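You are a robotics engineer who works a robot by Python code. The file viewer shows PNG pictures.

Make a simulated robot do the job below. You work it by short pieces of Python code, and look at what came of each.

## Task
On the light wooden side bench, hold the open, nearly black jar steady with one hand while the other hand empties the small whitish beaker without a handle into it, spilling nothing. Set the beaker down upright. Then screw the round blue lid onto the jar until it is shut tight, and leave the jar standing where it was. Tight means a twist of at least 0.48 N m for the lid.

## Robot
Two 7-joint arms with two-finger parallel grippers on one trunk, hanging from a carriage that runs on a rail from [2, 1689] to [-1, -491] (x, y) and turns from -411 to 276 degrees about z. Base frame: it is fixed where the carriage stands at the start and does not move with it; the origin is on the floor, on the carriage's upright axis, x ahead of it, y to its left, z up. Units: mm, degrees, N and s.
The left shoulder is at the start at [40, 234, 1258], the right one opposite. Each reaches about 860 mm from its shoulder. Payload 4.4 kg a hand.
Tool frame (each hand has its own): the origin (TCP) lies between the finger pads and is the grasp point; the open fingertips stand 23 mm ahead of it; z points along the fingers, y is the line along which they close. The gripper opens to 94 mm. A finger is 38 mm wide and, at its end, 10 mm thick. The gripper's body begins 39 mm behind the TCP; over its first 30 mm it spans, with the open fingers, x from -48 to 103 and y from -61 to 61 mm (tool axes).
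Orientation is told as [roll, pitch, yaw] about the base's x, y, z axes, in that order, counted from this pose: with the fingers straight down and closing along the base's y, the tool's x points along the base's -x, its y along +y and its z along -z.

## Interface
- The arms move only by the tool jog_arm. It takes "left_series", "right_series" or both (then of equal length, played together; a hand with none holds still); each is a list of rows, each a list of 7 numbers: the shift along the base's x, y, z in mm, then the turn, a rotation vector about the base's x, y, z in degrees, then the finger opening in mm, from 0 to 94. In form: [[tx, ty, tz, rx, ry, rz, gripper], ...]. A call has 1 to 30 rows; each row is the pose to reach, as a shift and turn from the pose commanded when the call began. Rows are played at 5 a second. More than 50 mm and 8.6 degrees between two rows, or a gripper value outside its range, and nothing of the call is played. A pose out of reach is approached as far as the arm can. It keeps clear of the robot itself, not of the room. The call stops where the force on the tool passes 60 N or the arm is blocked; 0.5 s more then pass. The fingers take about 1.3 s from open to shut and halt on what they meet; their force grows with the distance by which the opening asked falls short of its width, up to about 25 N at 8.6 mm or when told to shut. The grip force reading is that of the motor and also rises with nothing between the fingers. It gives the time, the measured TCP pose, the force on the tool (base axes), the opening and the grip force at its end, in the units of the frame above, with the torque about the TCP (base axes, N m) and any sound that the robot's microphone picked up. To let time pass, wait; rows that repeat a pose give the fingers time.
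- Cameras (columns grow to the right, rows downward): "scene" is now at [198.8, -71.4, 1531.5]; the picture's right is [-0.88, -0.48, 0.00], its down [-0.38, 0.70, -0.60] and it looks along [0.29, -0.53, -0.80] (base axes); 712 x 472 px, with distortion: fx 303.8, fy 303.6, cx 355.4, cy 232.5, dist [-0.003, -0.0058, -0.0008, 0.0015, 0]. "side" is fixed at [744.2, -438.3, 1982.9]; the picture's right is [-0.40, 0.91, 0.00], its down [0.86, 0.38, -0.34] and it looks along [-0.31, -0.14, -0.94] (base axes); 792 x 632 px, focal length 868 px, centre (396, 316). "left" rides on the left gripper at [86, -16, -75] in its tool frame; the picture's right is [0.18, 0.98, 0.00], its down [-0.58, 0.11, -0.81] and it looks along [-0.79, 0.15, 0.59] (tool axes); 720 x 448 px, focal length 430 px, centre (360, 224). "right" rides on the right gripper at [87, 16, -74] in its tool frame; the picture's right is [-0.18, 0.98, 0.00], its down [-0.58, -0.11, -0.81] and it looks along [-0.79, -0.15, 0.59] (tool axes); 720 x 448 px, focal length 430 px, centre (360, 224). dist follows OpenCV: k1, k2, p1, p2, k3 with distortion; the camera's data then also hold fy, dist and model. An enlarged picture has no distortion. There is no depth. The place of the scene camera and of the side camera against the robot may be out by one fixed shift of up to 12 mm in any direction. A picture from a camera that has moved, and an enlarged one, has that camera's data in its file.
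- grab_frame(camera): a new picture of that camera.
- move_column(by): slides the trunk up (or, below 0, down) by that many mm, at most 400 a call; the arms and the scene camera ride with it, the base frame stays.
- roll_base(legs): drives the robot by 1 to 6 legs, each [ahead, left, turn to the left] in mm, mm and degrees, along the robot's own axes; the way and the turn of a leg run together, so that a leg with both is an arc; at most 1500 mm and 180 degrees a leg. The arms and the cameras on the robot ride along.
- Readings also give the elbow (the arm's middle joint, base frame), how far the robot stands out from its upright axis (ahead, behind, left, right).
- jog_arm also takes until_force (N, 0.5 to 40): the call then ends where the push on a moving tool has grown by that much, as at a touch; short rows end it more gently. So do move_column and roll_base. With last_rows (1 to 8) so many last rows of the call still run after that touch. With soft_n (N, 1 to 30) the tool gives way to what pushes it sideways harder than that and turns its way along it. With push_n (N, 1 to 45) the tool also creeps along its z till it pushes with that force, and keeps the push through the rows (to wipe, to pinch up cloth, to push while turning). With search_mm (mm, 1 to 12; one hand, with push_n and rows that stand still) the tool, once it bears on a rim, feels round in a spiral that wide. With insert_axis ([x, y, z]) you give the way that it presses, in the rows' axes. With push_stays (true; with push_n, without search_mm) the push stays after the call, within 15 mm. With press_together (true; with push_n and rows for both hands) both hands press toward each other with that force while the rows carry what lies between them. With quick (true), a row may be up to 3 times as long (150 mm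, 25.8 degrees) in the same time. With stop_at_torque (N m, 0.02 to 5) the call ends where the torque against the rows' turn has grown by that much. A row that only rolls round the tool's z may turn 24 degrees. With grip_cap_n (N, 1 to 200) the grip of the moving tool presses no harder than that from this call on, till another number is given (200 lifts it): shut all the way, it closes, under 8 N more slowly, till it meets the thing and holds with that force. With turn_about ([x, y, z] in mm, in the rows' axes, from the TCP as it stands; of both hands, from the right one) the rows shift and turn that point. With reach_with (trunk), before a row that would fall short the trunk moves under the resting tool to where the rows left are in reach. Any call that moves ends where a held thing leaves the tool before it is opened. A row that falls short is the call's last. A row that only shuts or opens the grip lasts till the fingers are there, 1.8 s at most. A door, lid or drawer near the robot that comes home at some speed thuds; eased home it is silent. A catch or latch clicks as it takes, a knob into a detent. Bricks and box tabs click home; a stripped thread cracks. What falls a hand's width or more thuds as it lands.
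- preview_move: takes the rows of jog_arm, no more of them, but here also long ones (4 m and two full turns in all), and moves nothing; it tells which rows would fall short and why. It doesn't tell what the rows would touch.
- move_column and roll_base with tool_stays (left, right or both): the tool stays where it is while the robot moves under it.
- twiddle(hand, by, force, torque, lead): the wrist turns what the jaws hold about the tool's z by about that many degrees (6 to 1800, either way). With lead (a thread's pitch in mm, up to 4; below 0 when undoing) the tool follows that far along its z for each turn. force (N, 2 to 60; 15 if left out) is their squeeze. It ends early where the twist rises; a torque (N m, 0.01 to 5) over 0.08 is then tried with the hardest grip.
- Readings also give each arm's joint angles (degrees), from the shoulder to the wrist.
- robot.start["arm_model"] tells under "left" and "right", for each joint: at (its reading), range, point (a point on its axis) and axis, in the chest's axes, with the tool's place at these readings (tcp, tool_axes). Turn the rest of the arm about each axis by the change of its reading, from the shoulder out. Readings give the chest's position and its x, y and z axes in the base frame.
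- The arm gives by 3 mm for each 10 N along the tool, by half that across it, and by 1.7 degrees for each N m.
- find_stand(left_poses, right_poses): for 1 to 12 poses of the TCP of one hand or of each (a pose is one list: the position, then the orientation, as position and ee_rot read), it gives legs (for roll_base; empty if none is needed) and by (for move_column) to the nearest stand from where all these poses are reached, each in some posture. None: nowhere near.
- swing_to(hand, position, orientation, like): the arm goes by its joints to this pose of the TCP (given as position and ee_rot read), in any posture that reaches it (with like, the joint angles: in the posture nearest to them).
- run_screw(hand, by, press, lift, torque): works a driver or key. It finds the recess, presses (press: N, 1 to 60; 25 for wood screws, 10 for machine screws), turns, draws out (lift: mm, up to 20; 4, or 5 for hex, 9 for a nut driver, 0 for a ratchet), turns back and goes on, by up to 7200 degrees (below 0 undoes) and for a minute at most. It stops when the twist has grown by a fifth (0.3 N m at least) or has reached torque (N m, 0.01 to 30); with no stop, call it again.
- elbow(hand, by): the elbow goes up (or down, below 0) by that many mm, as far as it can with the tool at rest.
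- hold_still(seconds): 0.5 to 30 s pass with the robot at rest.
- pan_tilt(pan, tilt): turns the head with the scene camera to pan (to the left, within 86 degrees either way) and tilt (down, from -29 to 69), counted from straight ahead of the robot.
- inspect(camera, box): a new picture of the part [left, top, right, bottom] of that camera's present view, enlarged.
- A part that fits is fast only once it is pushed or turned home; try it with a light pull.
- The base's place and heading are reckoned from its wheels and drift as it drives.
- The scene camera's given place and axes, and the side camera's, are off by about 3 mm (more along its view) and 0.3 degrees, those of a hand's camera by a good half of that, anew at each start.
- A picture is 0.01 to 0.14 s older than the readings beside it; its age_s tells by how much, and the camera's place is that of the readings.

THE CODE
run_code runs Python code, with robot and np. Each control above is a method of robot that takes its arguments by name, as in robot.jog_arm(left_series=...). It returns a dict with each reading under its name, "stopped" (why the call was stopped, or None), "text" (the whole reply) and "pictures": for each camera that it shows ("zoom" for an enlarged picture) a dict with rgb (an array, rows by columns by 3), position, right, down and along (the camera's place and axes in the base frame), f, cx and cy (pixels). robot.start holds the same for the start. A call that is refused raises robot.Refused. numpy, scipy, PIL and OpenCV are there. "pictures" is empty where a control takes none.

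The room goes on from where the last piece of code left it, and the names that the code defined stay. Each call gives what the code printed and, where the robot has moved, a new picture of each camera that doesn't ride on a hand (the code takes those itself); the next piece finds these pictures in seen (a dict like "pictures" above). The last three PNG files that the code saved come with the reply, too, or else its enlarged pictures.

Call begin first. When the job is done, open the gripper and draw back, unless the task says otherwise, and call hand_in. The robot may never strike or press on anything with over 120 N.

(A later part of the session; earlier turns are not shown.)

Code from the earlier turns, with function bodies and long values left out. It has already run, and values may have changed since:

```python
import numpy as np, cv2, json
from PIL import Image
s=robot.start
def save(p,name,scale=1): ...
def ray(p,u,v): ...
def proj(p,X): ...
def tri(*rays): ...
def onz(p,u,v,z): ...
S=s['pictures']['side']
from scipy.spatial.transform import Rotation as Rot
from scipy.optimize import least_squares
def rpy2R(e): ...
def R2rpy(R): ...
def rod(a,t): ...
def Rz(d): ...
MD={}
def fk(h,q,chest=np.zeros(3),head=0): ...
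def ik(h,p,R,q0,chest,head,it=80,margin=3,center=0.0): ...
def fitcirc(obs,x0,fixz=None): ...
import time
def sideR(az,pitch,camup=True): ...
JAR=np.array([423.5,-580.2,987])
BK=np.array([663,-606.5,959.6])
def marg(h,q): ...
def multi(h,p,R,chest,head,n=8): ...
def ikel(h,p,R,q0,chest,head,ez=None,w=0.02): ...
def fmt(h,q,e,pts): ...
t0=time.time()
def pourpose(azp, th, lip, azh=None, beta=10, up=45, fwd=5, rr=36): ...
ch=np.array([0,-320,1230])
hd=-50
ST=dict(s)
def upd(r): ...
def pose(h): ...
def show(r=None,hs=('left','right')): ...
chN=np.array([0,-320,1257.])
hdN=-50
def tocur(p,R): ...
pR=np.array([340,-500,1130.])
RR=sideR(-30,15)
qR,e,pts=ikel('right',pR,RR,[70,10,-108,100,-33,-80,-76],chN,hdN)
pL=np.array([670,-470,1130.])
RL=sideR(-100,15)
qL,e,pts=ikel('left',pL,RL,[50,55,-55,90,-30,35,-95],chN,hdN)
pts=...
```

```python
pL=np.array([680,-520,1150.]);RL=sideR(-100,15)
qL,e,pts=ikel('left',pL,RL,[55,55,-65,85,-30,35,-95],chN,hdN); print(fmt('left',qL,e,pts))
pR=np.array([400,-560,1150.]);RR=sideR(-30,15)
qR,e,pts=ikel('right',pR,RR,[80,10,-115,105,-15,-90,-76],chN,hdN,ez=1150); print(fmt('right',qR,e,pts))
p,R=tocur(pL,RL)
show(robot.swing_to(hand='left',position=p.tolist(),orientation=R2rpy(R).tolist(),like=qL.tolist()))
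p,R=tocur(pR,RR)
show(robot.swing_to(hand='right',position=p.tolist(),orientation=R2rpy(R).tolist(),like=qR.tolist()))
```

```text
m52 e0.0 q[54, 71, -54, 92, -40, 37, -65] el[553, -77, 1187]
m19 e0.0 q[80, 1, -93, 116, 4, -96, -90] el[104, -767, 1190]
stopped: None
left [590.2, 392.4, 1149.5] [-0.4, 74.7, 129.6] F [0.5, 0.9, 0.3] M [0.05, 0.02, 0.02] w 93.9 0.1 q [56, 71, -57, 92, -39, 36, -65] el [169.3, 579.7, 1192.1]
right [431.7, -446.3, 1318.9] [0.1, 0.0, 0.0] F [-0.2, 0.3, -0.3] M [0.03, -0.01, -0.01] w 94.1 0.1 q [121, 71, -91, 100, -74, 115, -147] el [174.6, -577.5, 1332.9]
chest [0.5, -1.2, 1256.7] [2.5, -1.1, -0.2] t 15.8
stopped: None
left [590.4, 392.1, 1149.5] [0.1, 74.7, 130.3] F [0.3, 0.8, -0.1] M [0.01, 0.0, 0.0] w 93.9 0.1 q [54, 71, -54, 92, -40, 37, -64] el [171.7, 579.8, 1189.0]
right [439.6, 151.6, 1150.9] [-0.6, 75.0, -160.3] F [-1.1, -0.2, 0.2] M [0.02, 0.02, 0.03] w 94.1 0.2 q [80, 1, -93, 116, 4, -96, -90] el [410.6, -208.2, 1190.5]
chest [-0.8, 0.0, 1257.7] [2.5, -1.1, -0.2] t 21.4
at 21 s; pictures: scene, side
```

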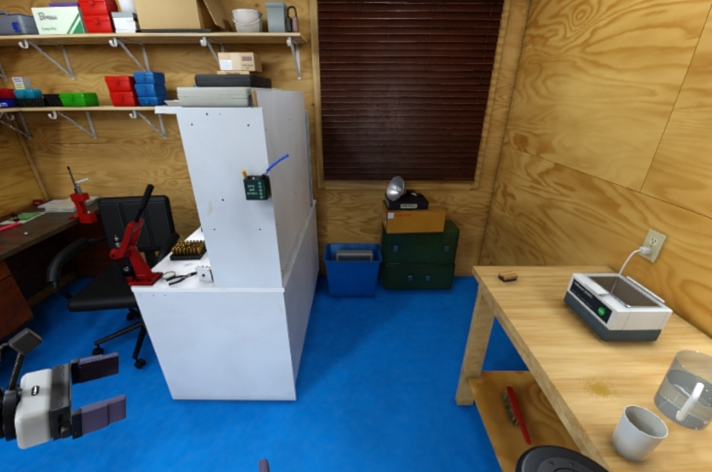

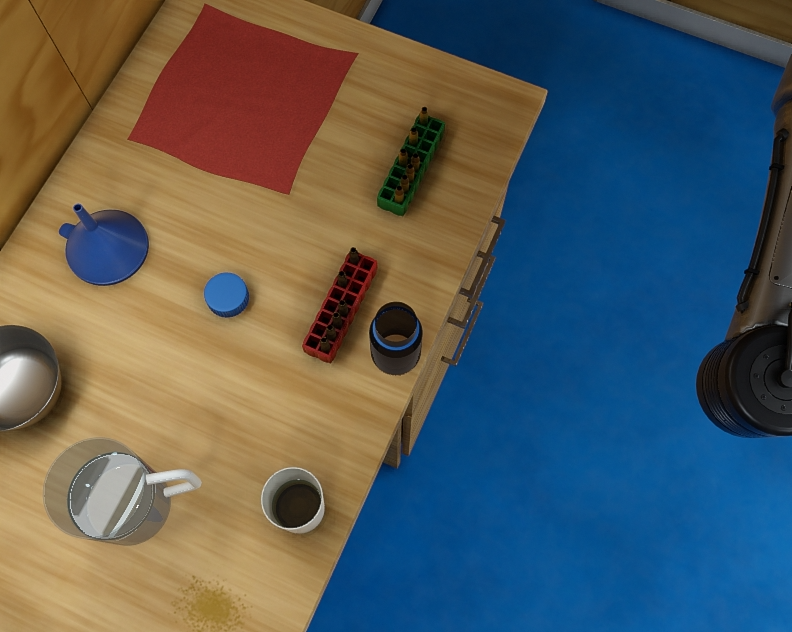

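```python
show(robot.roll_base(legs=[[0,-320,0],[0,0,-50]]))
robot.pan_tilt(pan=12,tilt=60)
gl=robot.grab_frame(camera='left')['pictures']['left'];gr=robot.grab_frame(camera='right')['pictures']['right']
save(gl,'l.png');save(gr,'r.png')
```

```text
stopped: None
left [682.8, -509.4, 1149.7] [0.0, 74.7, 81.1] F [0.5, 0.7, 0.1] M [0.01, -0.01, 0.04] w 93.9 0.0 q [54, 71, -54, 92, -40, 37, -64] el [547.8, -71.3, 1184.3]
right [403.3, -553.9, 1149.9] [-0.6, 75.0, 150.7] F [0.2, -0.4, 0.5] M [-0.04, 0.0, 0.0] w 94.1 0.1 q [80, 1, -93, 117, 4, -96, -90] el [108.4, -763.9, 1190.2]
chest [-0.3, -320.1, 1256.6] [-1.9, -316.1, -49.2] t 25.8
at 27 s; pictures: scene, side, l.png, r.png
```

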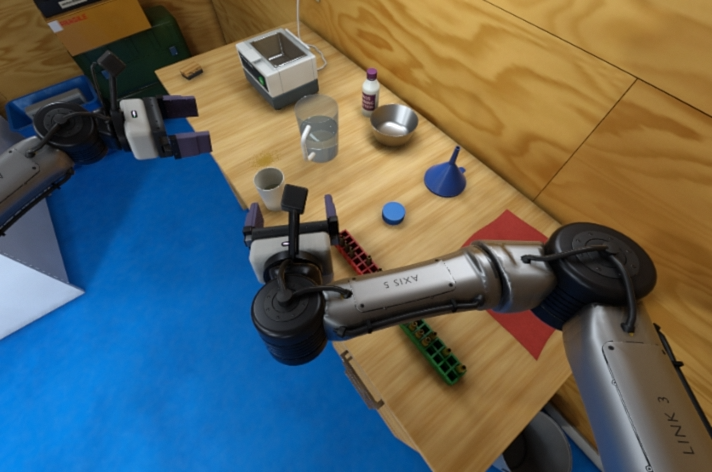

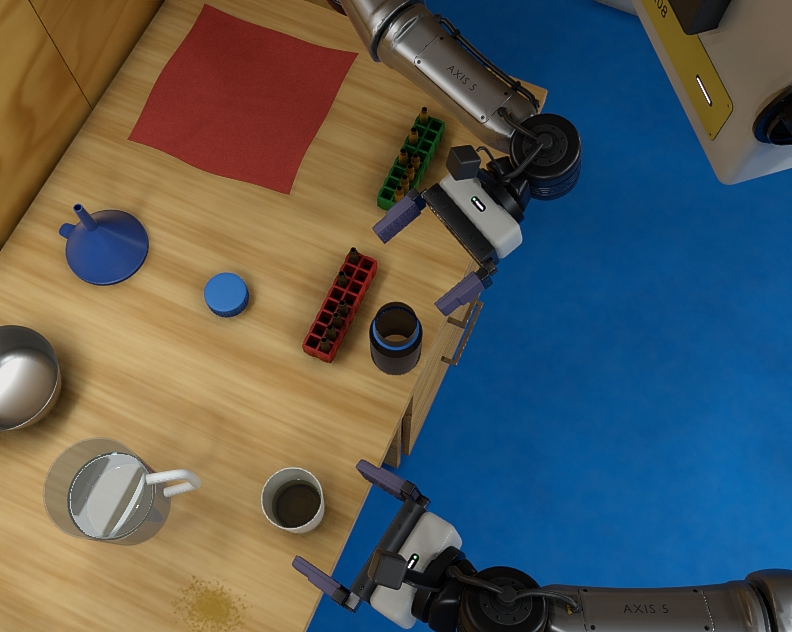

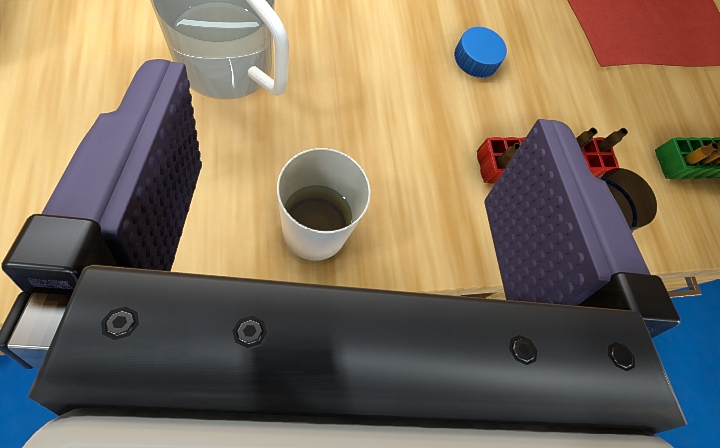

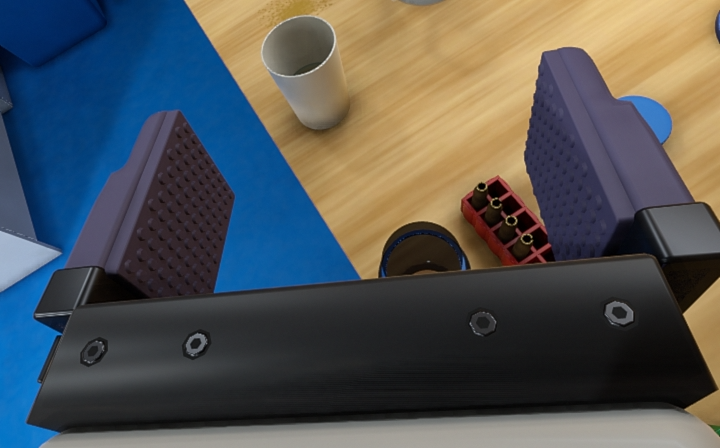

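```python
def rows_to(h,p,R,grip,step=25,dstep=5,n=None,ease=True,hold=0):
    p0,R_=pose(h); d=np.array(p,float)-p0; rv=np.degrees(Rot.from_matrix(R@R_.T).as_rotvec())
    if n is None: n=max(1,int(np.ceil(max(np.linalg.norm(d)/step,np.linalg.norm(rv)/dstep)*(1.5 if ease else 1))))
    n=min(n,30-hold)
    ts=np.arange(1,n+1)/n
    if ease: ts=3*ts**2-2*ts**3
    rows=[[*(d*t).tolist(),*(rv*t).tolist(),float(grip)] for t in ts]
    return rows+[rows[-1]]*hold
def pv(h,rows):
    r=robot.preview_move(**{h+'_series':rows}); return r['text']
def go(h,p,R=None,grip=94,step=25,dstep=5,n=None,hold=0,quiet=False,**kw):
    if R is None: R=pose(h)[1]
    r=robot.jog_arm(**{h+'_series':rows_to(h,p,R,grip,step,dstep,n,hold=hold)},**kw)
    if quiet: upd(r)
    else: show(r,(h,))
    return r
def cam(c): return robot.grab_frame(camera=c)['pictures'][c]
def zoom(c,box): return robot.inspect(camera=c,box=[int(b) for b in box])['pictures']['zoom']
print(pv('right',rows_to('right',[350,-523,1120],sideR(-30,15),94)))
go('right',[350,-523,1120],sideR(-30,15))
go('left',[610,-470,1110],sideR(-115,15))
gl2=cam('left');gr2=cam('right');save(gl2,'l.png');save(gr2,'r.png')
```

```text
every row is in reach
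stopped: None
right [349.6, -522.3, 1120.4] [-0.2, 75.1, 149.8] F [0.2, -0.2, -0.7] M [0.01, 0.05, 0.02] w 94.1 0.0 q [76, 0, -99, 125, -1, -107, -86] el [110.5, -754.9, 1161.9]
chest [-0.3, -320.3, 1256.6] [-1.9, -316.1, -49.2] t 28.8
right joints allow a turn about the tool's z of: [160.0, -140.0]
stopped: None
left [609.8, -469.9, 1109.6] [-0.7, 75.1, 64.4] F [-0.8, -0.1, 0.5] M [-0.02, -0.02, -0.01] w 93.9 0.1 q [42, 75, -49, 99, -28, 46, -82] el [533.7, -37.0, 1181.9]
chest [-0.4, -320.3, 1256.6] [-1.9, -316.1, -49.2] t 30.4
left joints allow a turn about the tool's z of: [120.0, -270.0]
at 30 s; pictures: scene, side, l.png, r.png
```

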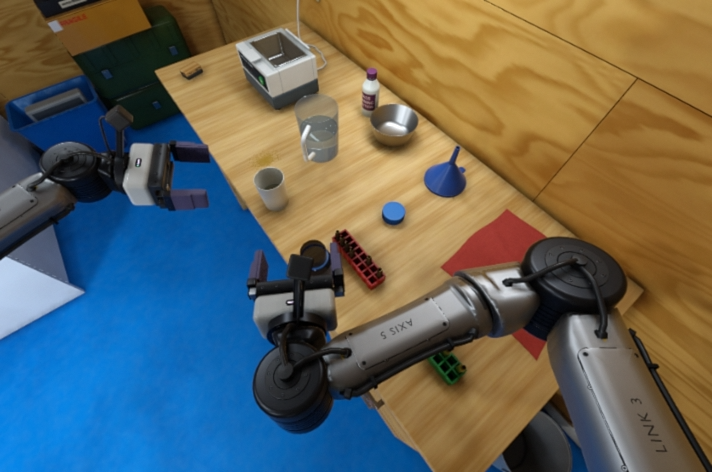

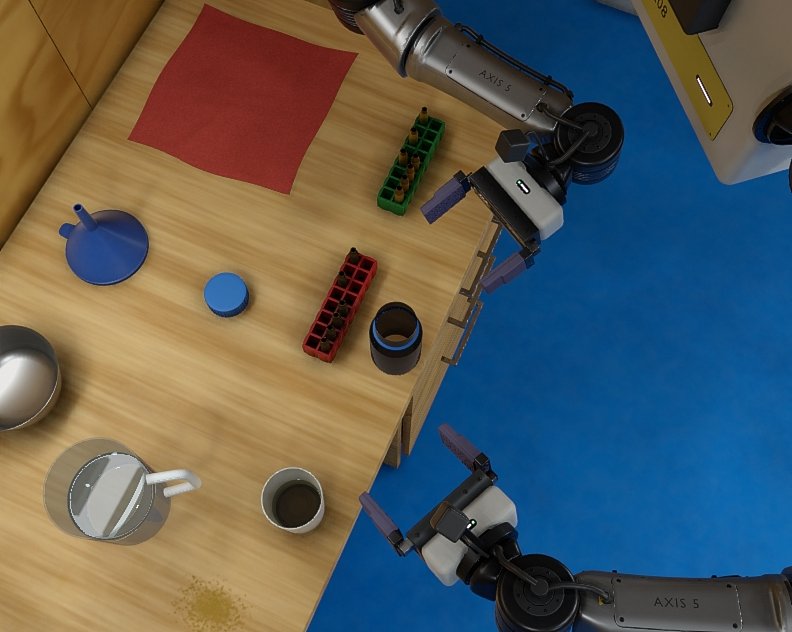

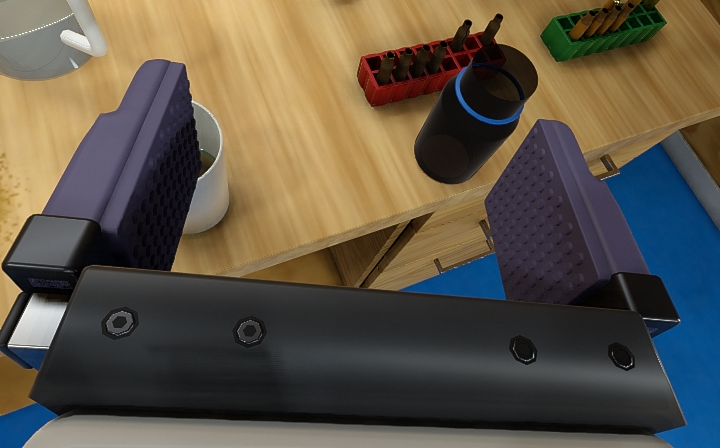

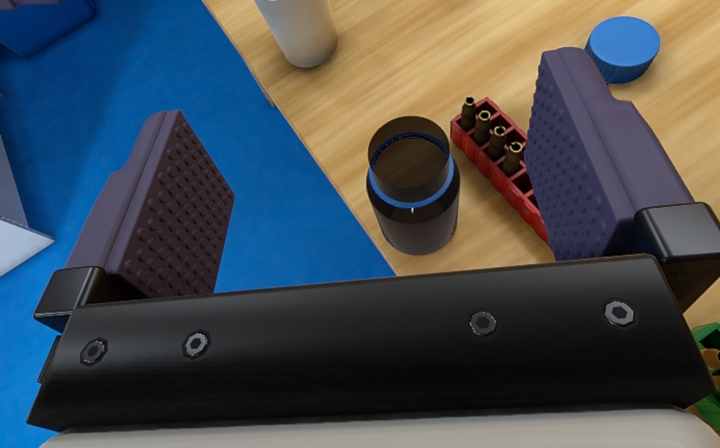

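```python
zl2=zoom('left',[360,25,620,187]);zr2=zoom('right',[290,105,540,261])
def crop(p,box,k=4):
    l,t,r,b=box
    im=cv2.resize(np.asarray(p['rgb'])[t:b,l:r].astype(np.uint8),None,fx=k,fy=k,interpolation=cv2.INTER_CUBIC)
    q=dict(p);q['rgb']=im;q['f']=p['f']*k;q['cx']=(p['cx']-l+0.5)*k-0.5;q['cy']=(p['cy']-t+0.5)*k-0.5
    if 'fy' in p:q['fy']=p['fy']*k
    return q
cl=crop(gl,[260,135,390,270]);cr=crop(gr,[240,5,370,140])
save(zl2,'a.png');save(zr2,'b.png');Image.fromarray(np.hstack([cl['rgb'],cr['rgb']])).save('c.png')
```

```text
at 30 s; pictures: a.png, b.png, c.png
```

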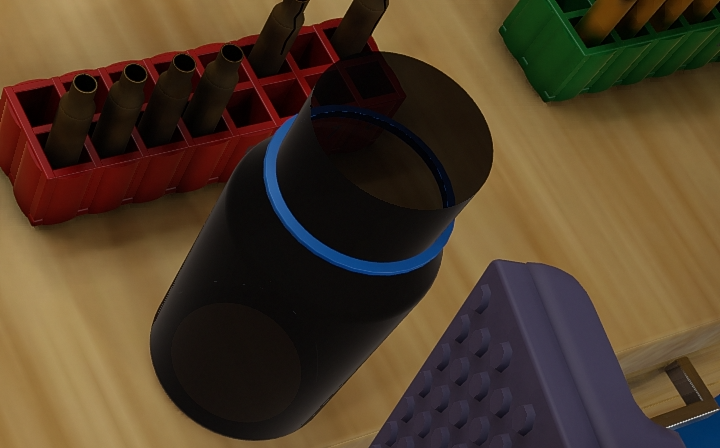

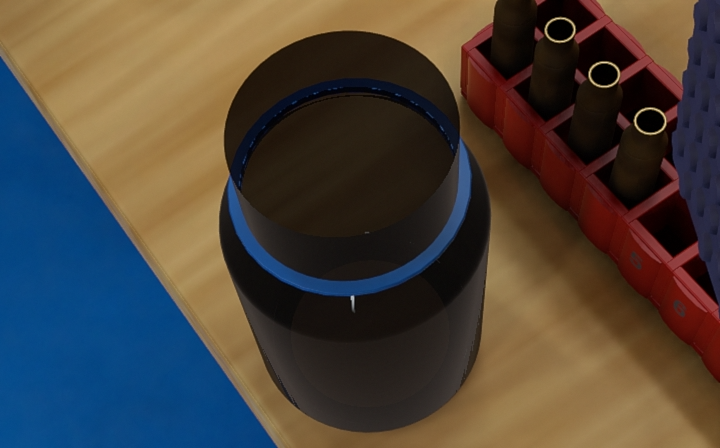

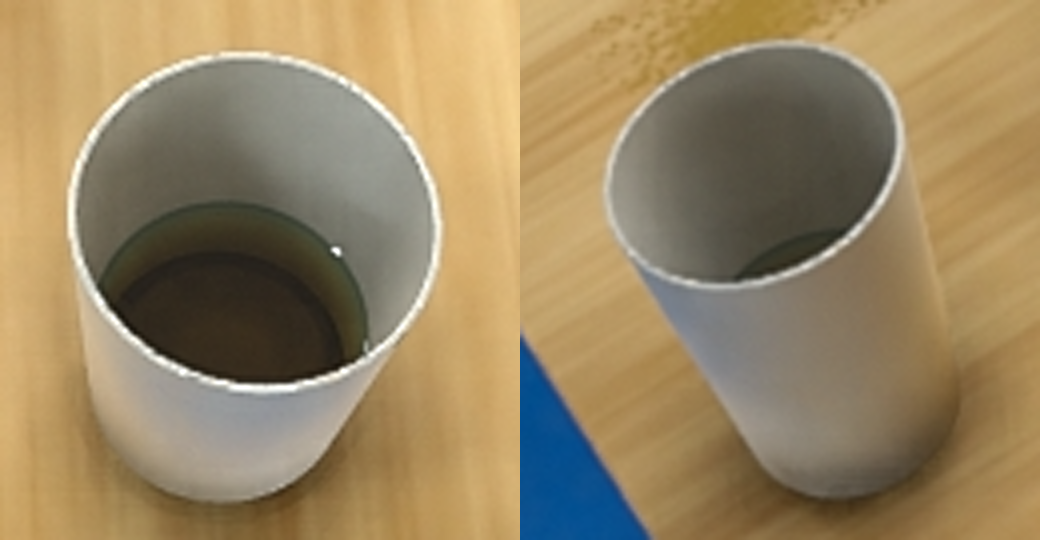

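```python
jl=[(381,51),(430,63),(470,99),(493,155),(480,190),(435,210),(380,198),(330,160),(311,110),(330,66)]
jr=[(347,30),(290,42),(245,80),(224,140),(245,196),(290,228),(342,237),(400,222),(443,183),(460,126),(440,70),(400,40)]
j,e=fitcirc([(zl2,jl),(zr2,jr)],[424,-580,987,25]);print('jar rim',j,e)
print('ring low edge',fitcirc([(zl2,[(264,172),(290,231),(330,262),(380,275),(430,260),(453,225)]),(zr2,[(228,200),(262,263),(300,287),(350,296),(420,272),(460,227),(471,185)])],[424,-580,965,28]))
print('jar base',fitcirc([(zl2,[(150,345),(170,398),(210,429),(255,439),(300,427)]),(zr2,[(275,385),(310,417),(365,431),(420,418),(460,386)])],[424,-580,865,32]))
bl=[(240,51),(150,77),(90,140),(69,215),(100,305),(180,370),(270,392),(370,358),(425,295),(440,225),(410,135),(330,68)]
br=[(785-520,40),(700-520,62),(630-520,122),(604-520,190),(635-520,258),(720-520,290),(800-520,273),(880-520,207),(904-520,135),(860-520,58)]
b,e=fitcirc([(cl,bl),(cr,br)],[663,-606,959,35]);print('beaker rim',b,e)
print('beaker base',fitcirc([(cl,[(105,445),(160,487),(220,500),(280,489),(320,460)]),(cr,[(770-520,475),(835-520,499),(900-520,483),(945-520,440)])],[663,-606,865,28]))
print('lid',tri(ray(gl,482,46),ray(gr2,624,41)))
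print('casings',tri(ray(zl2,85,83),ray(gr2,471,100.5)),tri(ray(zl2,134,73),ray(zr2,560,29)),tri(ray(zl2,184,63),ray(zr2,604,74)),tri(ray(zl2,231,53),ray(zr2,650,121)))
for z in (895,900,905,910): print('liq',fitcirc([(cl,[(215,202),(150,218),(102,275),(300,225),(345,265),(367,325)])],[663,-606,z,30],fixz=z))
sc=seen['scene']
print(proj(sc,j[:3]),proj(sc,b[:3]),proj(S,j[:3]),proj(S,JAR),proj(S,b[:3]),proj(S,BK))
```

```text
jar rim [ 424.9 -579.9  983.    26. ] 1.4
ring low edge (array([ 424.7, -579.8,  957.9,   28.9]), np.float64(1.2))
jar base (array([ 425. , -579.3,  863.7,   33.3]), np.float64(0.6))
beaker rim [ 664.2 -604.5  955.8   35.8] 1.6
beaker base (array([ 664.5, -604.7,  865.4,   32.2]), np.float64(0.6))
lid (array([ 448.5, -824.4,  880.1]), [2.3, 2.3])
casings (array([ 464.5, -664.5,  918.3]), [1.3, 1.3]) (array([ 446.5, -664.1,  918.4]), [1.1, 1.1]) (array([ 427.6, -663.9,  918.5]), [1.1, 1.1]) (array([ 409. , -664.1,  918.2]), [0.9, 0.9])
liq (array([ 664.4, -604.3,  895. ,   31.1]), np.float64(0.6))
liq (array([ 665. , -602.3,  900. ,   30.6]), np.float64(0.6))
liq (array([ 665.6, -600.4,  905. ,   30.2]), np.float64(0.6))
liq (array([ 666.2, -598.5,  910. ,   29.8]), np.float64(0.6))
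[[313.16452446 251.78993528]] [[268.46101714 179.60148232]] [[395.77663624 323.83261753]] [[396.01623157 321.65969544]] [[293.5951804  500.35089181]] [[292.14490287 498.24089769]]
at 30 s; pictures: none, as the robot has not moved
```

```python
JAR=np.array([424.9,-579.8,983.]);BK=np.array([664.3,-604.5,955.8]);TZ=860.
dR=np.array([np.cos(np.radians(-30)),np.sin(np.radians(-30)),0])
RJ=sideR(-30,3)
p=JAR-dR*30;p[2]=1050
print(pv('right',rows_to('right',p,RJ,94)))
go('right',p,RJ)
p[2]=985
go('right',p,RJ,until_force=8)
g=cam('right');save(g,'r.png')
```

```text
every row is in reach
stopped: None
right [400.0, -566.8, 1048.9] [4.8, 86.9, 154.6] F [-0.4, -0.2, 0.3] M [0.01, 0.01, -0.04] w 94.1 0.1 q [73, 1, -110, 109, -19, -94, -78] el [98.3, -760.2, 1136.3]
chest [-0.4, -320.3, 1256.6] [-1.9, -316.1, -49.2] t 31.9
right joints allow a turn about the tool's z of: [220.0, -140.0]
stopped: None
right [397.3, -565.8, 984.4] [-0.1, 87.0, 149.9] F [0.1, -0.6, 0.1] M [0.0, -0.02, 0.0] w 94.1 0.1 q [68, 0, -115, 103, -25, -92, -72] el [95.4, -747.0, 1103.9]
chest [-1.2, -321.4, 1258.4] [-1.9, -316.1, -49.2] t 34.9
right joints allow a turn about the tool's z of: [270.0, -140.0]
at 35 s; pictures: scene, side, r.png
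```

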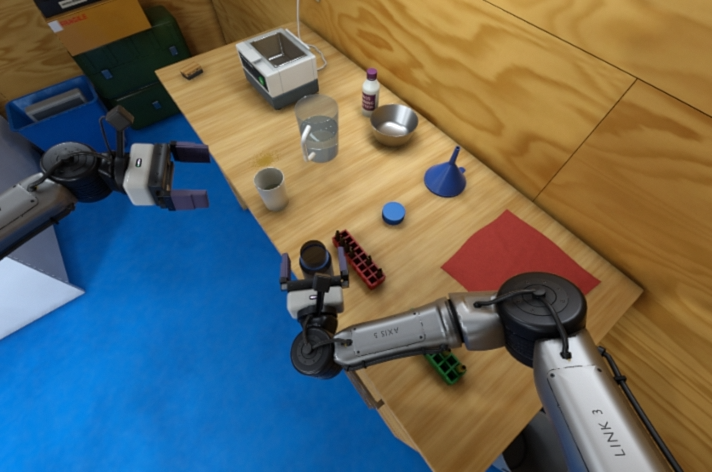

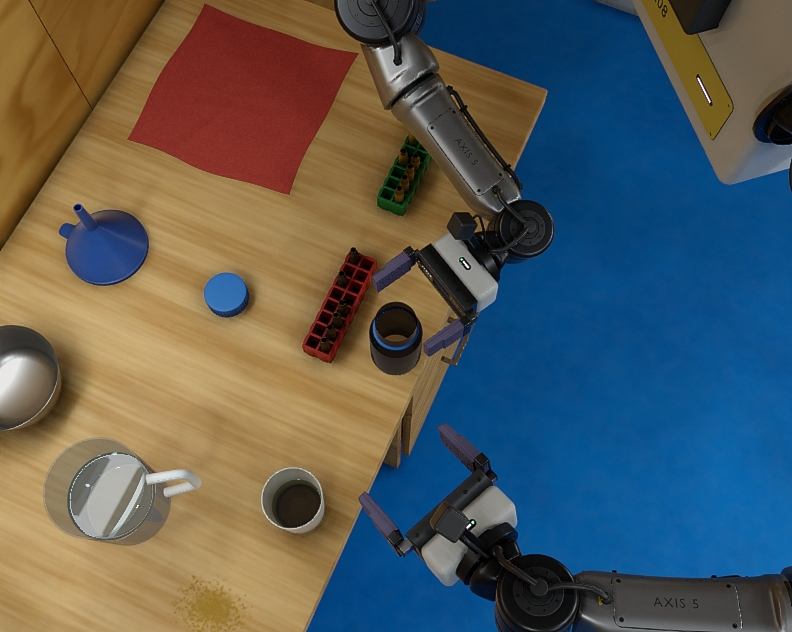

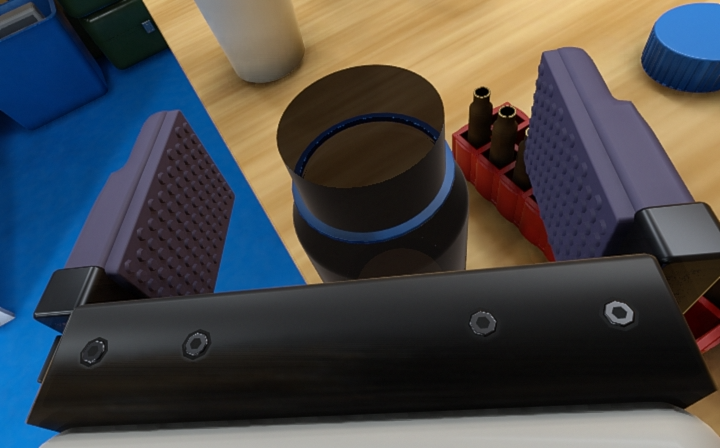

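```python
jr3=[(372,65),(320,77),(288,105),(277,138),(290,172),(335,188),(380,182),(425,156),(444,115),(425,78)]
print(fitcirc([(g,jr3)],[424,-580,983,26],fixz=983),fitcirc([(g,jr3),(zr2,jr),(zl2,jl)],[424,-580,983,26]))
p=JAR-dR*24;p[2]=916
go('right',p,RJ,until_force=6)
p=JAR-dR*4;p[2]=915
go('right',p,RJ,until_force=4,hold=1)
g=cam('right');save(g,'r.png')
```

```text
(array([ 424.8, -580.8,  983. ,   26.5]), np.float64(0.6)) (array([ 424.9, -580.2,  983. ,   26.2]), np.float64(1.8))
stopped: None
right [404.7, -567.7, 916.0] [0.2, 87.1, 150.3] F [-0.4, 0.0, 0.4] M [0.01, 0.02, -0.01] w 94.1 0.1 q [62, -2, -119, 92, -30, -88, -67] el [89.1, -723.5, 1066.9]
chest [-1.2, -321.5, 1258.4] [-1.9, -316.1, -49.2] t 38.0
right joints allow a turn about the tool's z of: [280.0, -130.0]
stopped: None
right [422.9, -577.4, 917.0] [0.3, 86.9, 150.4] F [0.2, 0.4, 0.0] M [-0.01, 0.0, 0.01] w 94.1 0.0 q [63, -3, -118, 88, -28, -85, -66] el [97.7, -719.7, 1073.1]
chest [0.0, -322.1, 1256.8] [-1.9, -316.1, -49.2] t 39.2
right joints allow a turn about the tool's z of: [280.0, -130.0]
at 39 s; pictures: scene, side, r.png
```

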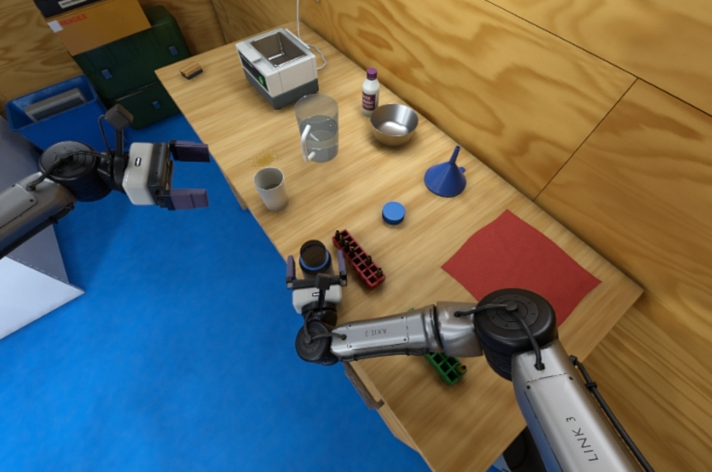

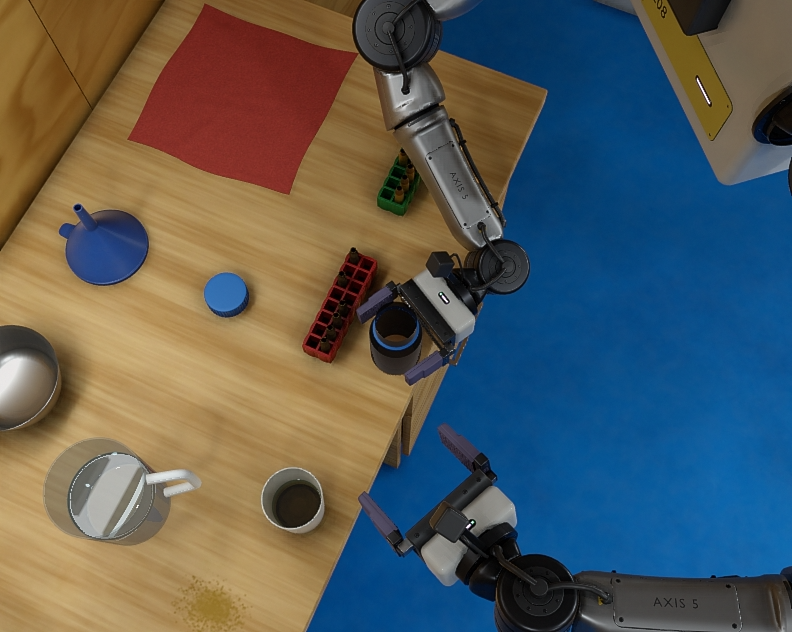

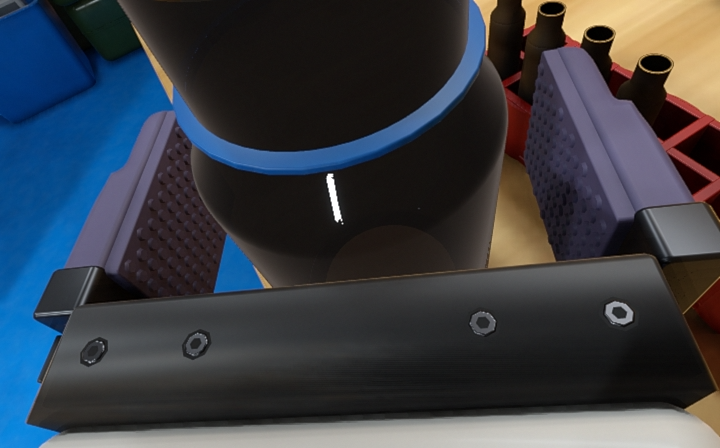

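```python
rows=[[-0.6,-1.1,-1,0,0,0,w] for w in (88,82,76,72,69,66,63,60)]
show(robot.jog_arm(right_series=rows),('right',))
show(robot.jog_arm(right_series=[[0,0,0,0,0,0,0]]*4),('right',))
g=cam('right');save(g,'r.png')
zs=zoom('side',[320,250,480,400]);save(zs,'a.png')
```

```text
stopped: None
right [422.3, -578.1, 913.7] [0.8, 87.0, 150.8] F [-0.1, -0.7, 0.3] M [0.03, -0.01, 0.01] w 66.8 18.7 q [63, -3, -118, 88, -28, -85, -66] el [96.3, -722.1, 1073.1]
chest [-0.1, -322.0, 1256.9] [-1.9, -316.1, -49.2] t 41.1
right joints allow a turn about the tool's z of: [280.0, -130.0]
stopped: None
right [422.3, -578.0, 913.7] [0.6, 87.0, 150.7] F [0.8, -0.6, -0.3] M [0.03, 0.02, 0.0] w 66.7 25.1 q [63, -3, -118, 88, -28, -85, -66] el [96.3, -722.1, 1073.1]
chest [-0.1, -322.0, 1256.9] [-1.9, -316.1, -49.2] t 42.1
right joints allow a turn about the tool's z of: [280.0, -130.0]
at 42 s; pictures: scene, side, r.png, a.png
```

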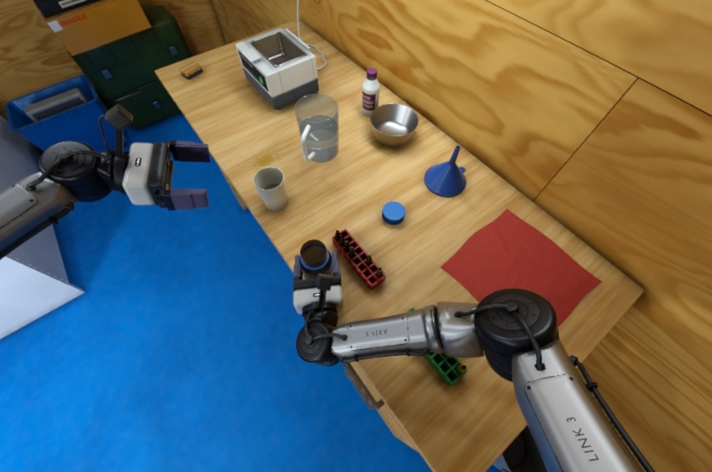

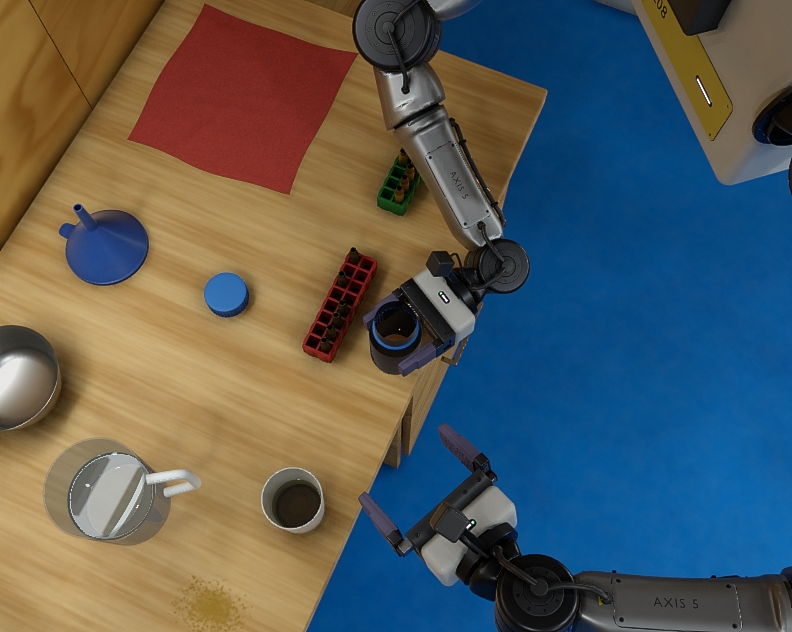

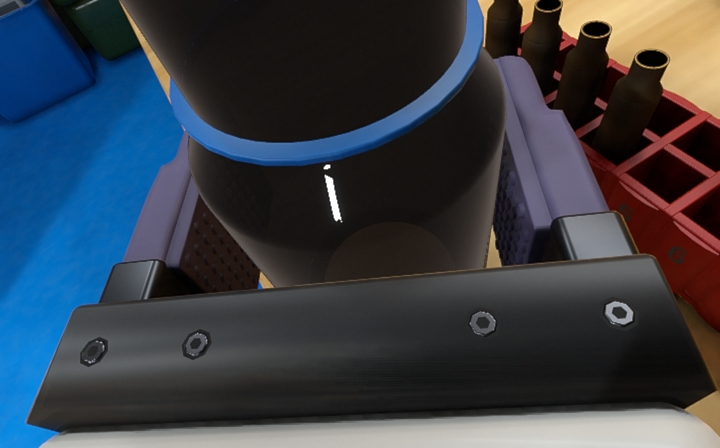

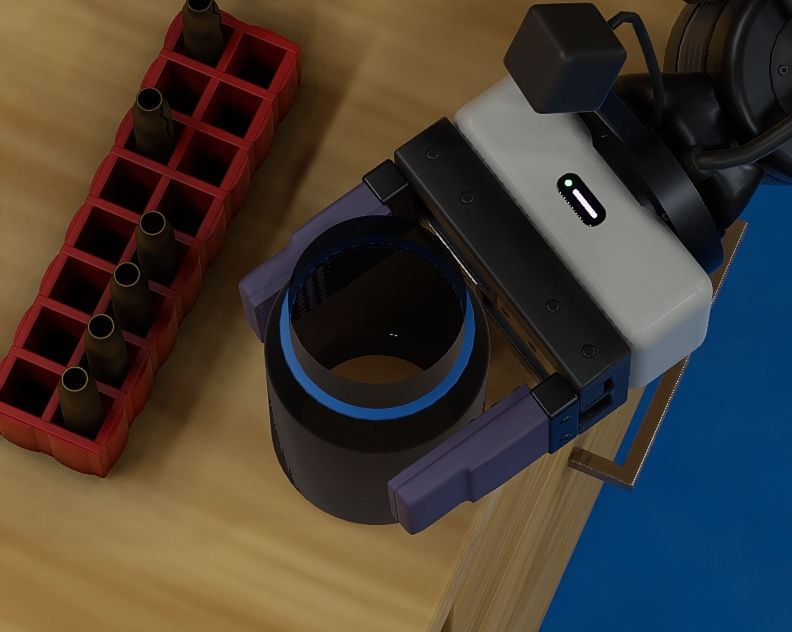

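```python
print('jar now (side frame)',fitcirc([(zs,[(377,215),(289,300),(468,298),(378,383)])],[424,-580,986.8,26],fixz=986.8))
def dirv(az): return np.array([np.cos(np.radians(az)),np.sin(np.radians(az)),0])
RB=sideR(-100,8);dB=dirv(-100)
p=BK-dB*85;p[2]=985
print(pv('left',rows_to('left',p,RB,94)))
go('left',p,RB)
p=BK-dB*55;p[2]=965
go('left',p,RB)
g=cam('left');save(g,'l.png')
print(ST['right_position'],ST['right_ft_force'])
```

```text
jar now (side frame) (array([ 422.6, -580.8,  986.8,   25.8]), np.float64(0.1))
every row is in reach
stopped: None
left [679.6, -521.9, 985.0] [0.7, 81.5, 80.6] F [-0.5, 0.6, 0.3] M [0.0, 0.01, 0.0] w 93.9 0.1 q [34, 58, -46, 77, -24, 40, -98] el [524.0, -102.0, 1089.1]
chest [-0.0, -321.4, 1257.7] [-1.9, -316.1, -49.2] t 44.5
left joints allow a turn about the tool's z of: [90.0, -310.0]
stopped: None
left [673.4, -550.3, 965.9] [-0.9, 82.4, 79.0] F [0.1, 0.3, -0.2] M [0.0, 0.0, 0.01] w 93.9 0.0 q [35, 53, -46, 73, -25, 40, -100] el [522.5, -132.2, 1068.3]
chest [-0.0, -321.5, 1257.7] [-1.9, -316.1, -49.2] t 45.5
left joints allow a turn about the tool's z of: [90.0, -320.0]
[422.3, -578.1, 913.7] [-0.5, -0.4, 0.0]
at 46 s; pictures: scene, side, l.png
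```

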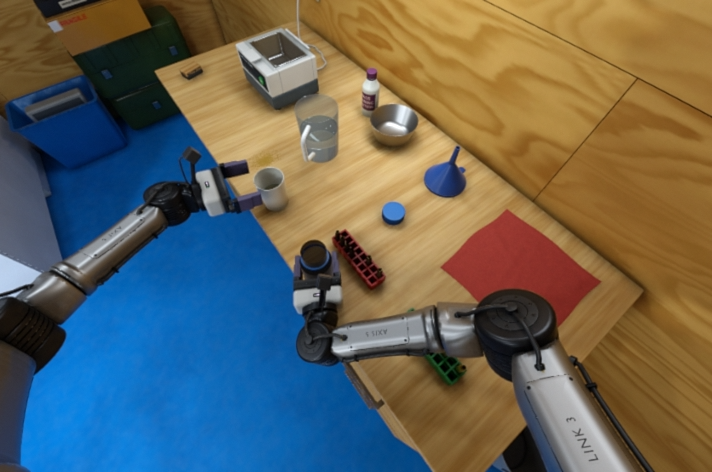

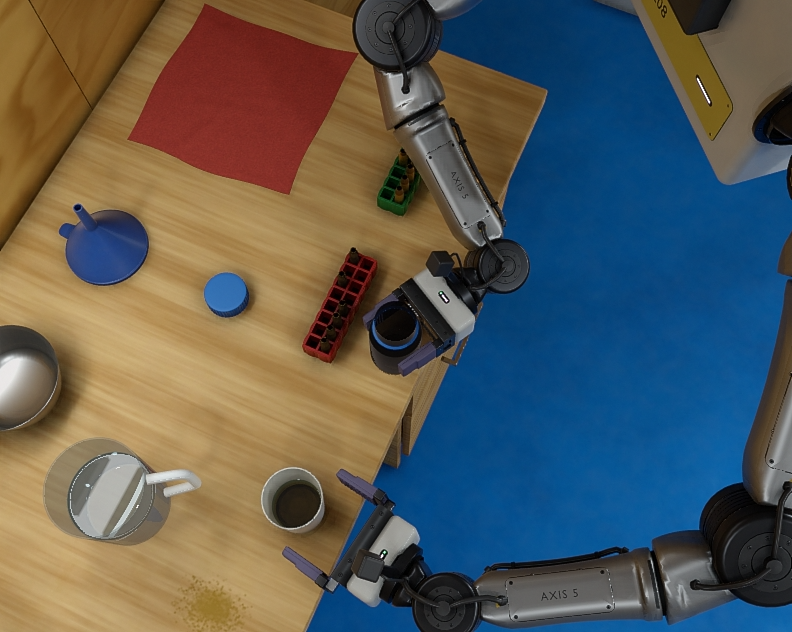

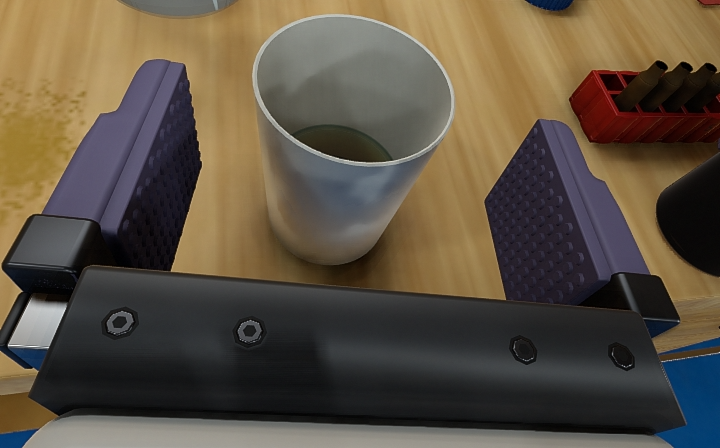

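```python
JAR=np.array([424.1,-580.7,983.])
b3=[(340,14),(290,24),(260,50),(252,76),(265,115),(310,152),(372,166),(425,153),(455,108),(440,62),(400,29)]
print(fitcirc([(g,b3)],[664,-604,956,36],fixz=955.8),fitcirc([(g,b3),(cl,bl),(cr,br)],[664,-604,956,36]))
gb3=g
p=BK-dB*50;p[2]=908
go('left',p,RB,until_force=5)
p=BK-dB*6;p[2]=906
go('left',p,RB,until_force=4,hold=1)
g=cam('left');save(g,'l.png')
```

```text
(array([ 664.1, -603. ,  955.8,   35.5]), np.float64(0.3)) (array([ 664.3, -604.3,  955.3,   35.8]), np.float64(2.1))
stopped: None
left [674.2, -554.0, 906.5] [-0.8, 82.4, 79.1] F [-0.1, -0.8, 0.2] M [-0.02, 0.0, 0.0] w 93.9 0.1 q [33, 46, -45, 63, -25, 44, -107] el [505.4, -161.5, 1036.6]
chest [0.1, -321.4, 1257.7] [-1.9, -316.1, -49.2] t 48.5
left joints allow a turn about the tool's z of: [80.0, -320.0]
stopped: None
left [664.5, -598.5, 905.8] [1.7, 81.8, 82.0] F [-0.2, 0.5, -0.2] M [0.0, 0.0, -0.01] w 93.9 0.0 q [37, 42, -47, 60, -28, 42, -105] el [504.2, -195.2, 1033.4]
chest [-0.0, -321.5, 1257.7] [-1.9, -316.1, -49.2] t 50.7
left joints allow a turn about the tool's z of: [80.0, -320.0]
at 51 s; pictures: scene, side, l.png
```

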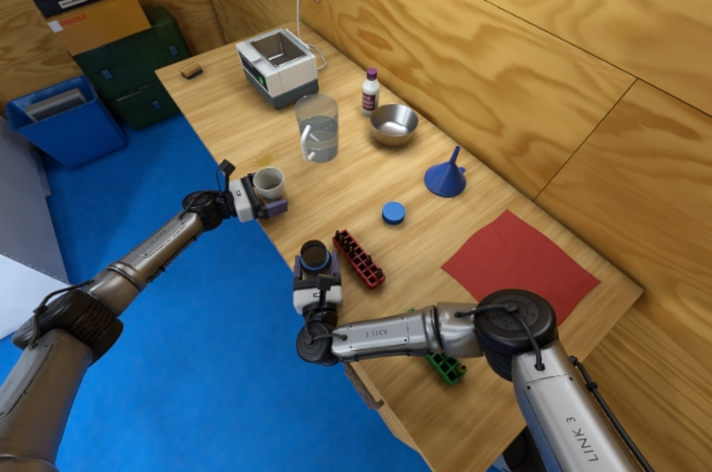

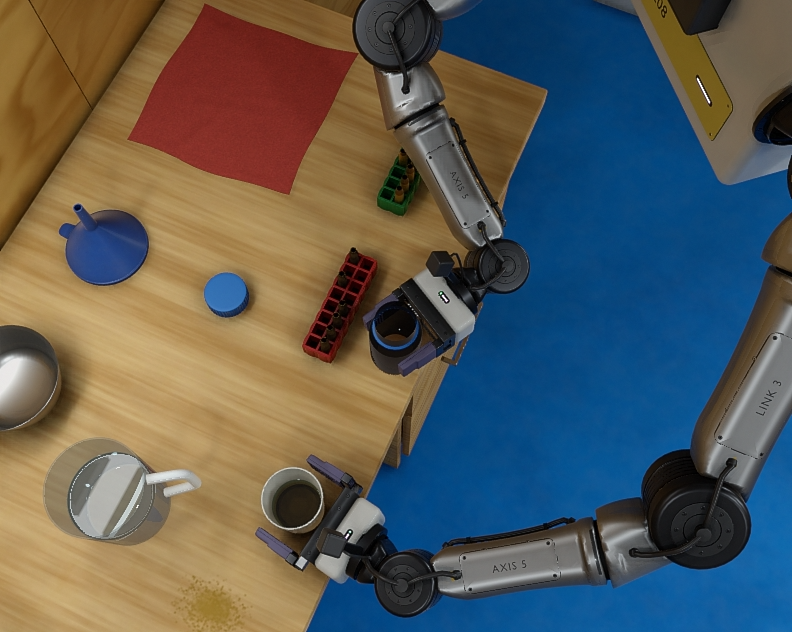

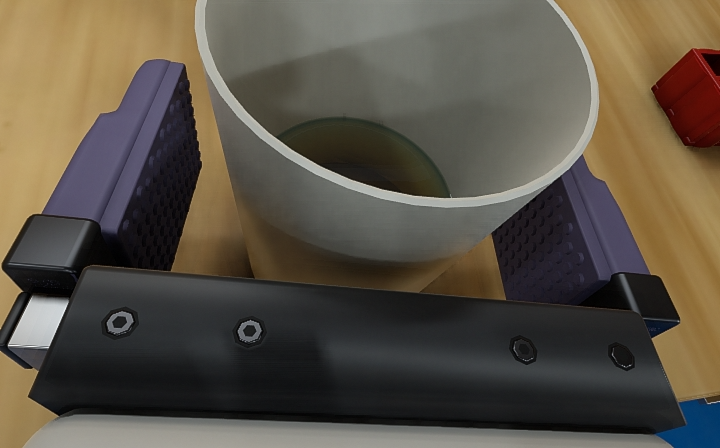

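```python
r=robot.hold_still(seconds=2);show(r);F0=np.array(r['left_ft_force']);M0=np.array(r['left_moment'])
gpre=g
rows=[[0.4,0,0,0,0,0,w] for w in (88,82,76,72,69,66,63,60,57)]
show(robot.jog_arm(left_series=rows),('left',))
show(robot.jog_arm(left_series=[[0,0,0,0,0,0,0]]*4),('left',))
gA=cam('left');save(gA,'l.png')
PG,RG=pose('left')
zs=zoom('side',[230,430,390,580]);save(zs,'a.png')
```

```text
stopped: None
left [664.4, -598.4, 905.9] [1.7, 81.8, 81.7] F [0.4, -0.7, 0.0] M [-0.02, 0.01, 0.02] w 93.9 0.0 q [37, 42, -47, 60, -28, 42, -105] el [504.2, -195.2, 1033.4]
right [422.3, -578.1, 913.7] [0.7, 86.9, 150.7] F [0.9, -0.9, 0.6] M [0.02, 0.02, -0.02] w 66.7 24.2 q [63, -3, -119, 88, -28, -85, -65] el [92.9, -717.6, 1075.7]
chest [-0.0, -321.4, 1257.7] [-1.9, -316.1, -49.2] t 52.7
stopped: None
left [664.1, -598.7, 906.1] [1.1, 81.6, 81.3] F [0.0, -0.4, 0.1] M [-0.03, 0.0, 0.01] w 66.1 24.9 q [37, 42, -47, 60, -28, 42, -104] el [505.9, -193.4, 1035.2]
chest [0.1, -321.4, 1257.7] [-1.9, -316.1, -49.2] t 55.7
left joints allow a turn about the tool's z of: [80.0, -320.0]
stopped: None
left [664.1, -598.7, 906.2] [1.1, 81.5, 81.2] F [0.3, -0.5, 0.8] M [-0.02, -0.01, 0.01] w 66.0 24.7 q [37, 42, -47, 60, -28, 42, -104] el [505.9, -193.4, 1035.2]
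chest [-0.0, -321.4, 1257.7] [-1.9, -316.1, -49.2] t 56.7
left joints allow a turn about the tool's z of: [80.0, -320.0]
at 57 s; pictures: scene, side, l.png, a.png
```

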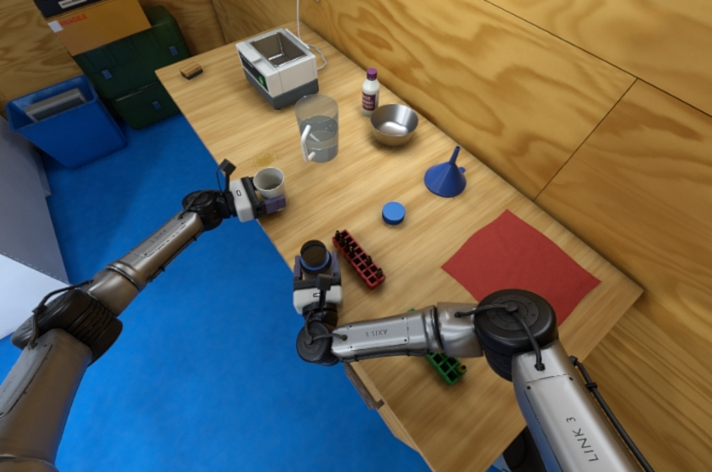

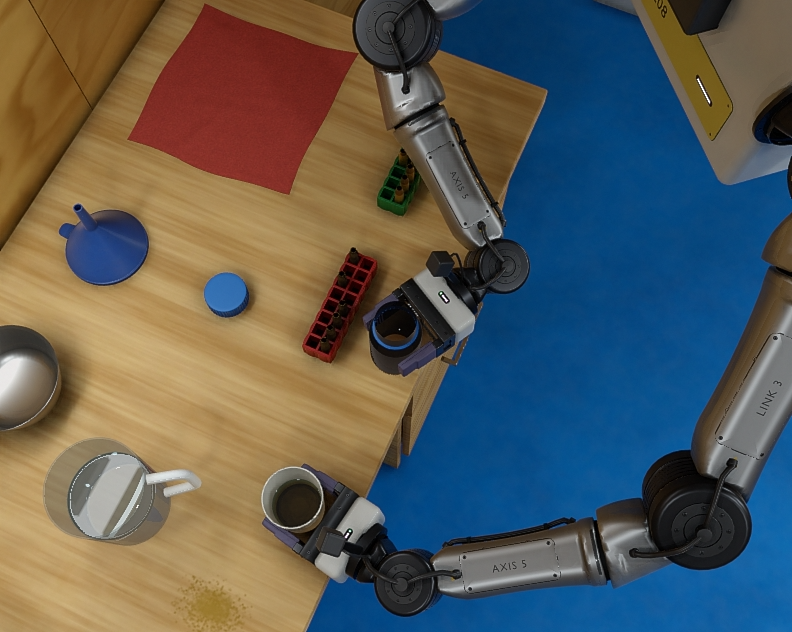

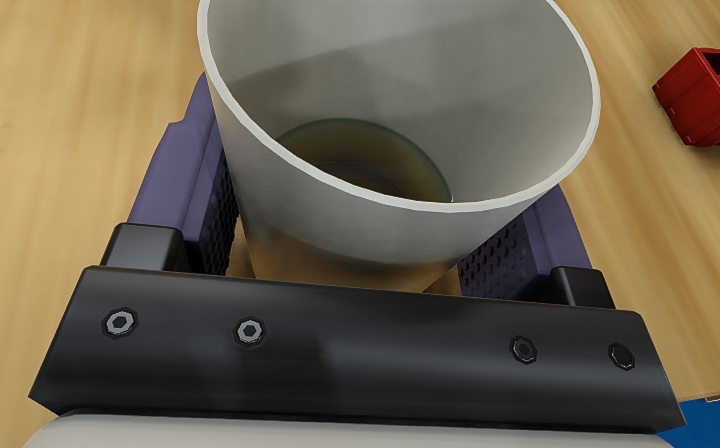

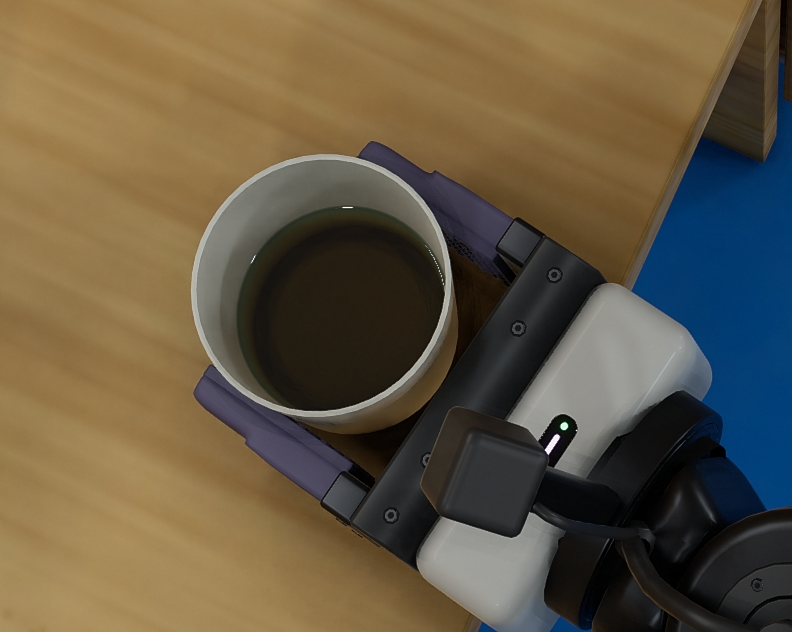

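```python
c1=fitcirc([(zs,[(325,154),(192,288),(453,280),(323,416),(232,192),(415,375)])],[663,-606,959.6,36],fixz=959.6);print(c1)
c2=fitcirc([(gA,[(199,0),(198,35),(215,90),(260,142),(330,186),(400,207),(470,212),(540,195),(585,157),(601,95),(585,42),(554,0)])],[664,-604,955.8,36],fixz=955.8);print(c2)
RIMc=np.array([663.3,-604.3,955.8])
rimT=RG.T@(RIMc-PG); axT=RG.T@np.array([0,0,1.]); print(rimT,axT)
go('left',PG+[0,0,15],RG,grip=0,n=5)
go('left',PG+[0,0,120],RG,grip=0,n=14)
r=robot.hold_still(seconds=3);show(r,('left',))
gB=cam('left');save(gB,'l.png')
```

```text
(array([ 661.9, -606.6,  959.6,   36.1]), np.float64(0.3))
(array([ 665. , -600. ,  955.8,   33.7]), np.float64(0.2))
[ 4.98912660e+01 -3.27796287e-02 -1.73796017e+00] [ 0.98901586  0.00283756 -0.14778217]
stopped: None
left [665.0, -599.7, 921.7] [0.7, 81.4, 80.9] F [-0.1, 0.3, 0.1] M [-0.02, 0.02, 0.05] w 67.6 25.0 q [38, 43, -48, 63, -29, 40, -102] el [510.7, -186.2, 1041.1]
chest [-0.0, -321.4, 1257.7] [-1.9, -316.1, -49.2] t 58.7
left joints allow a turn about the tool's z of: [80.0, -320.0]
stopped: None
left [663.6, -597.5, 1025.9] [1.8, 81.9, 81.9] F [0.1, 0.1, -0.3] M [0.02, -0.01, -0.02] w 67.5 25.2 q [45, 53, -53, 78, -30, 33, -88] el [538.0, -153.3, 1099.5]
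chest [-1.2, -320.9, 1258.1] [-1.9, -316.1, -49.2] t 61.8
left joints allow a turn about the tool's z of: [100.0, -320.0]
stopped: None
left [663.5, -597.4, 1025.6] [2.1, 81.9, 82.2] F [-0.5, 0.0, -1.7] M [0.0, 0.0, -0.01] w 67.5 25.2 q [45, 53, -53, 78, -30, 33, -88] el [538.0, -153.3, 1099.5]
chest [-1.2, -320.9, 1258.1] [-1.9, -316.1, -49.2] t 64.8
at 65 s; pictures: scene, side, l.png
```

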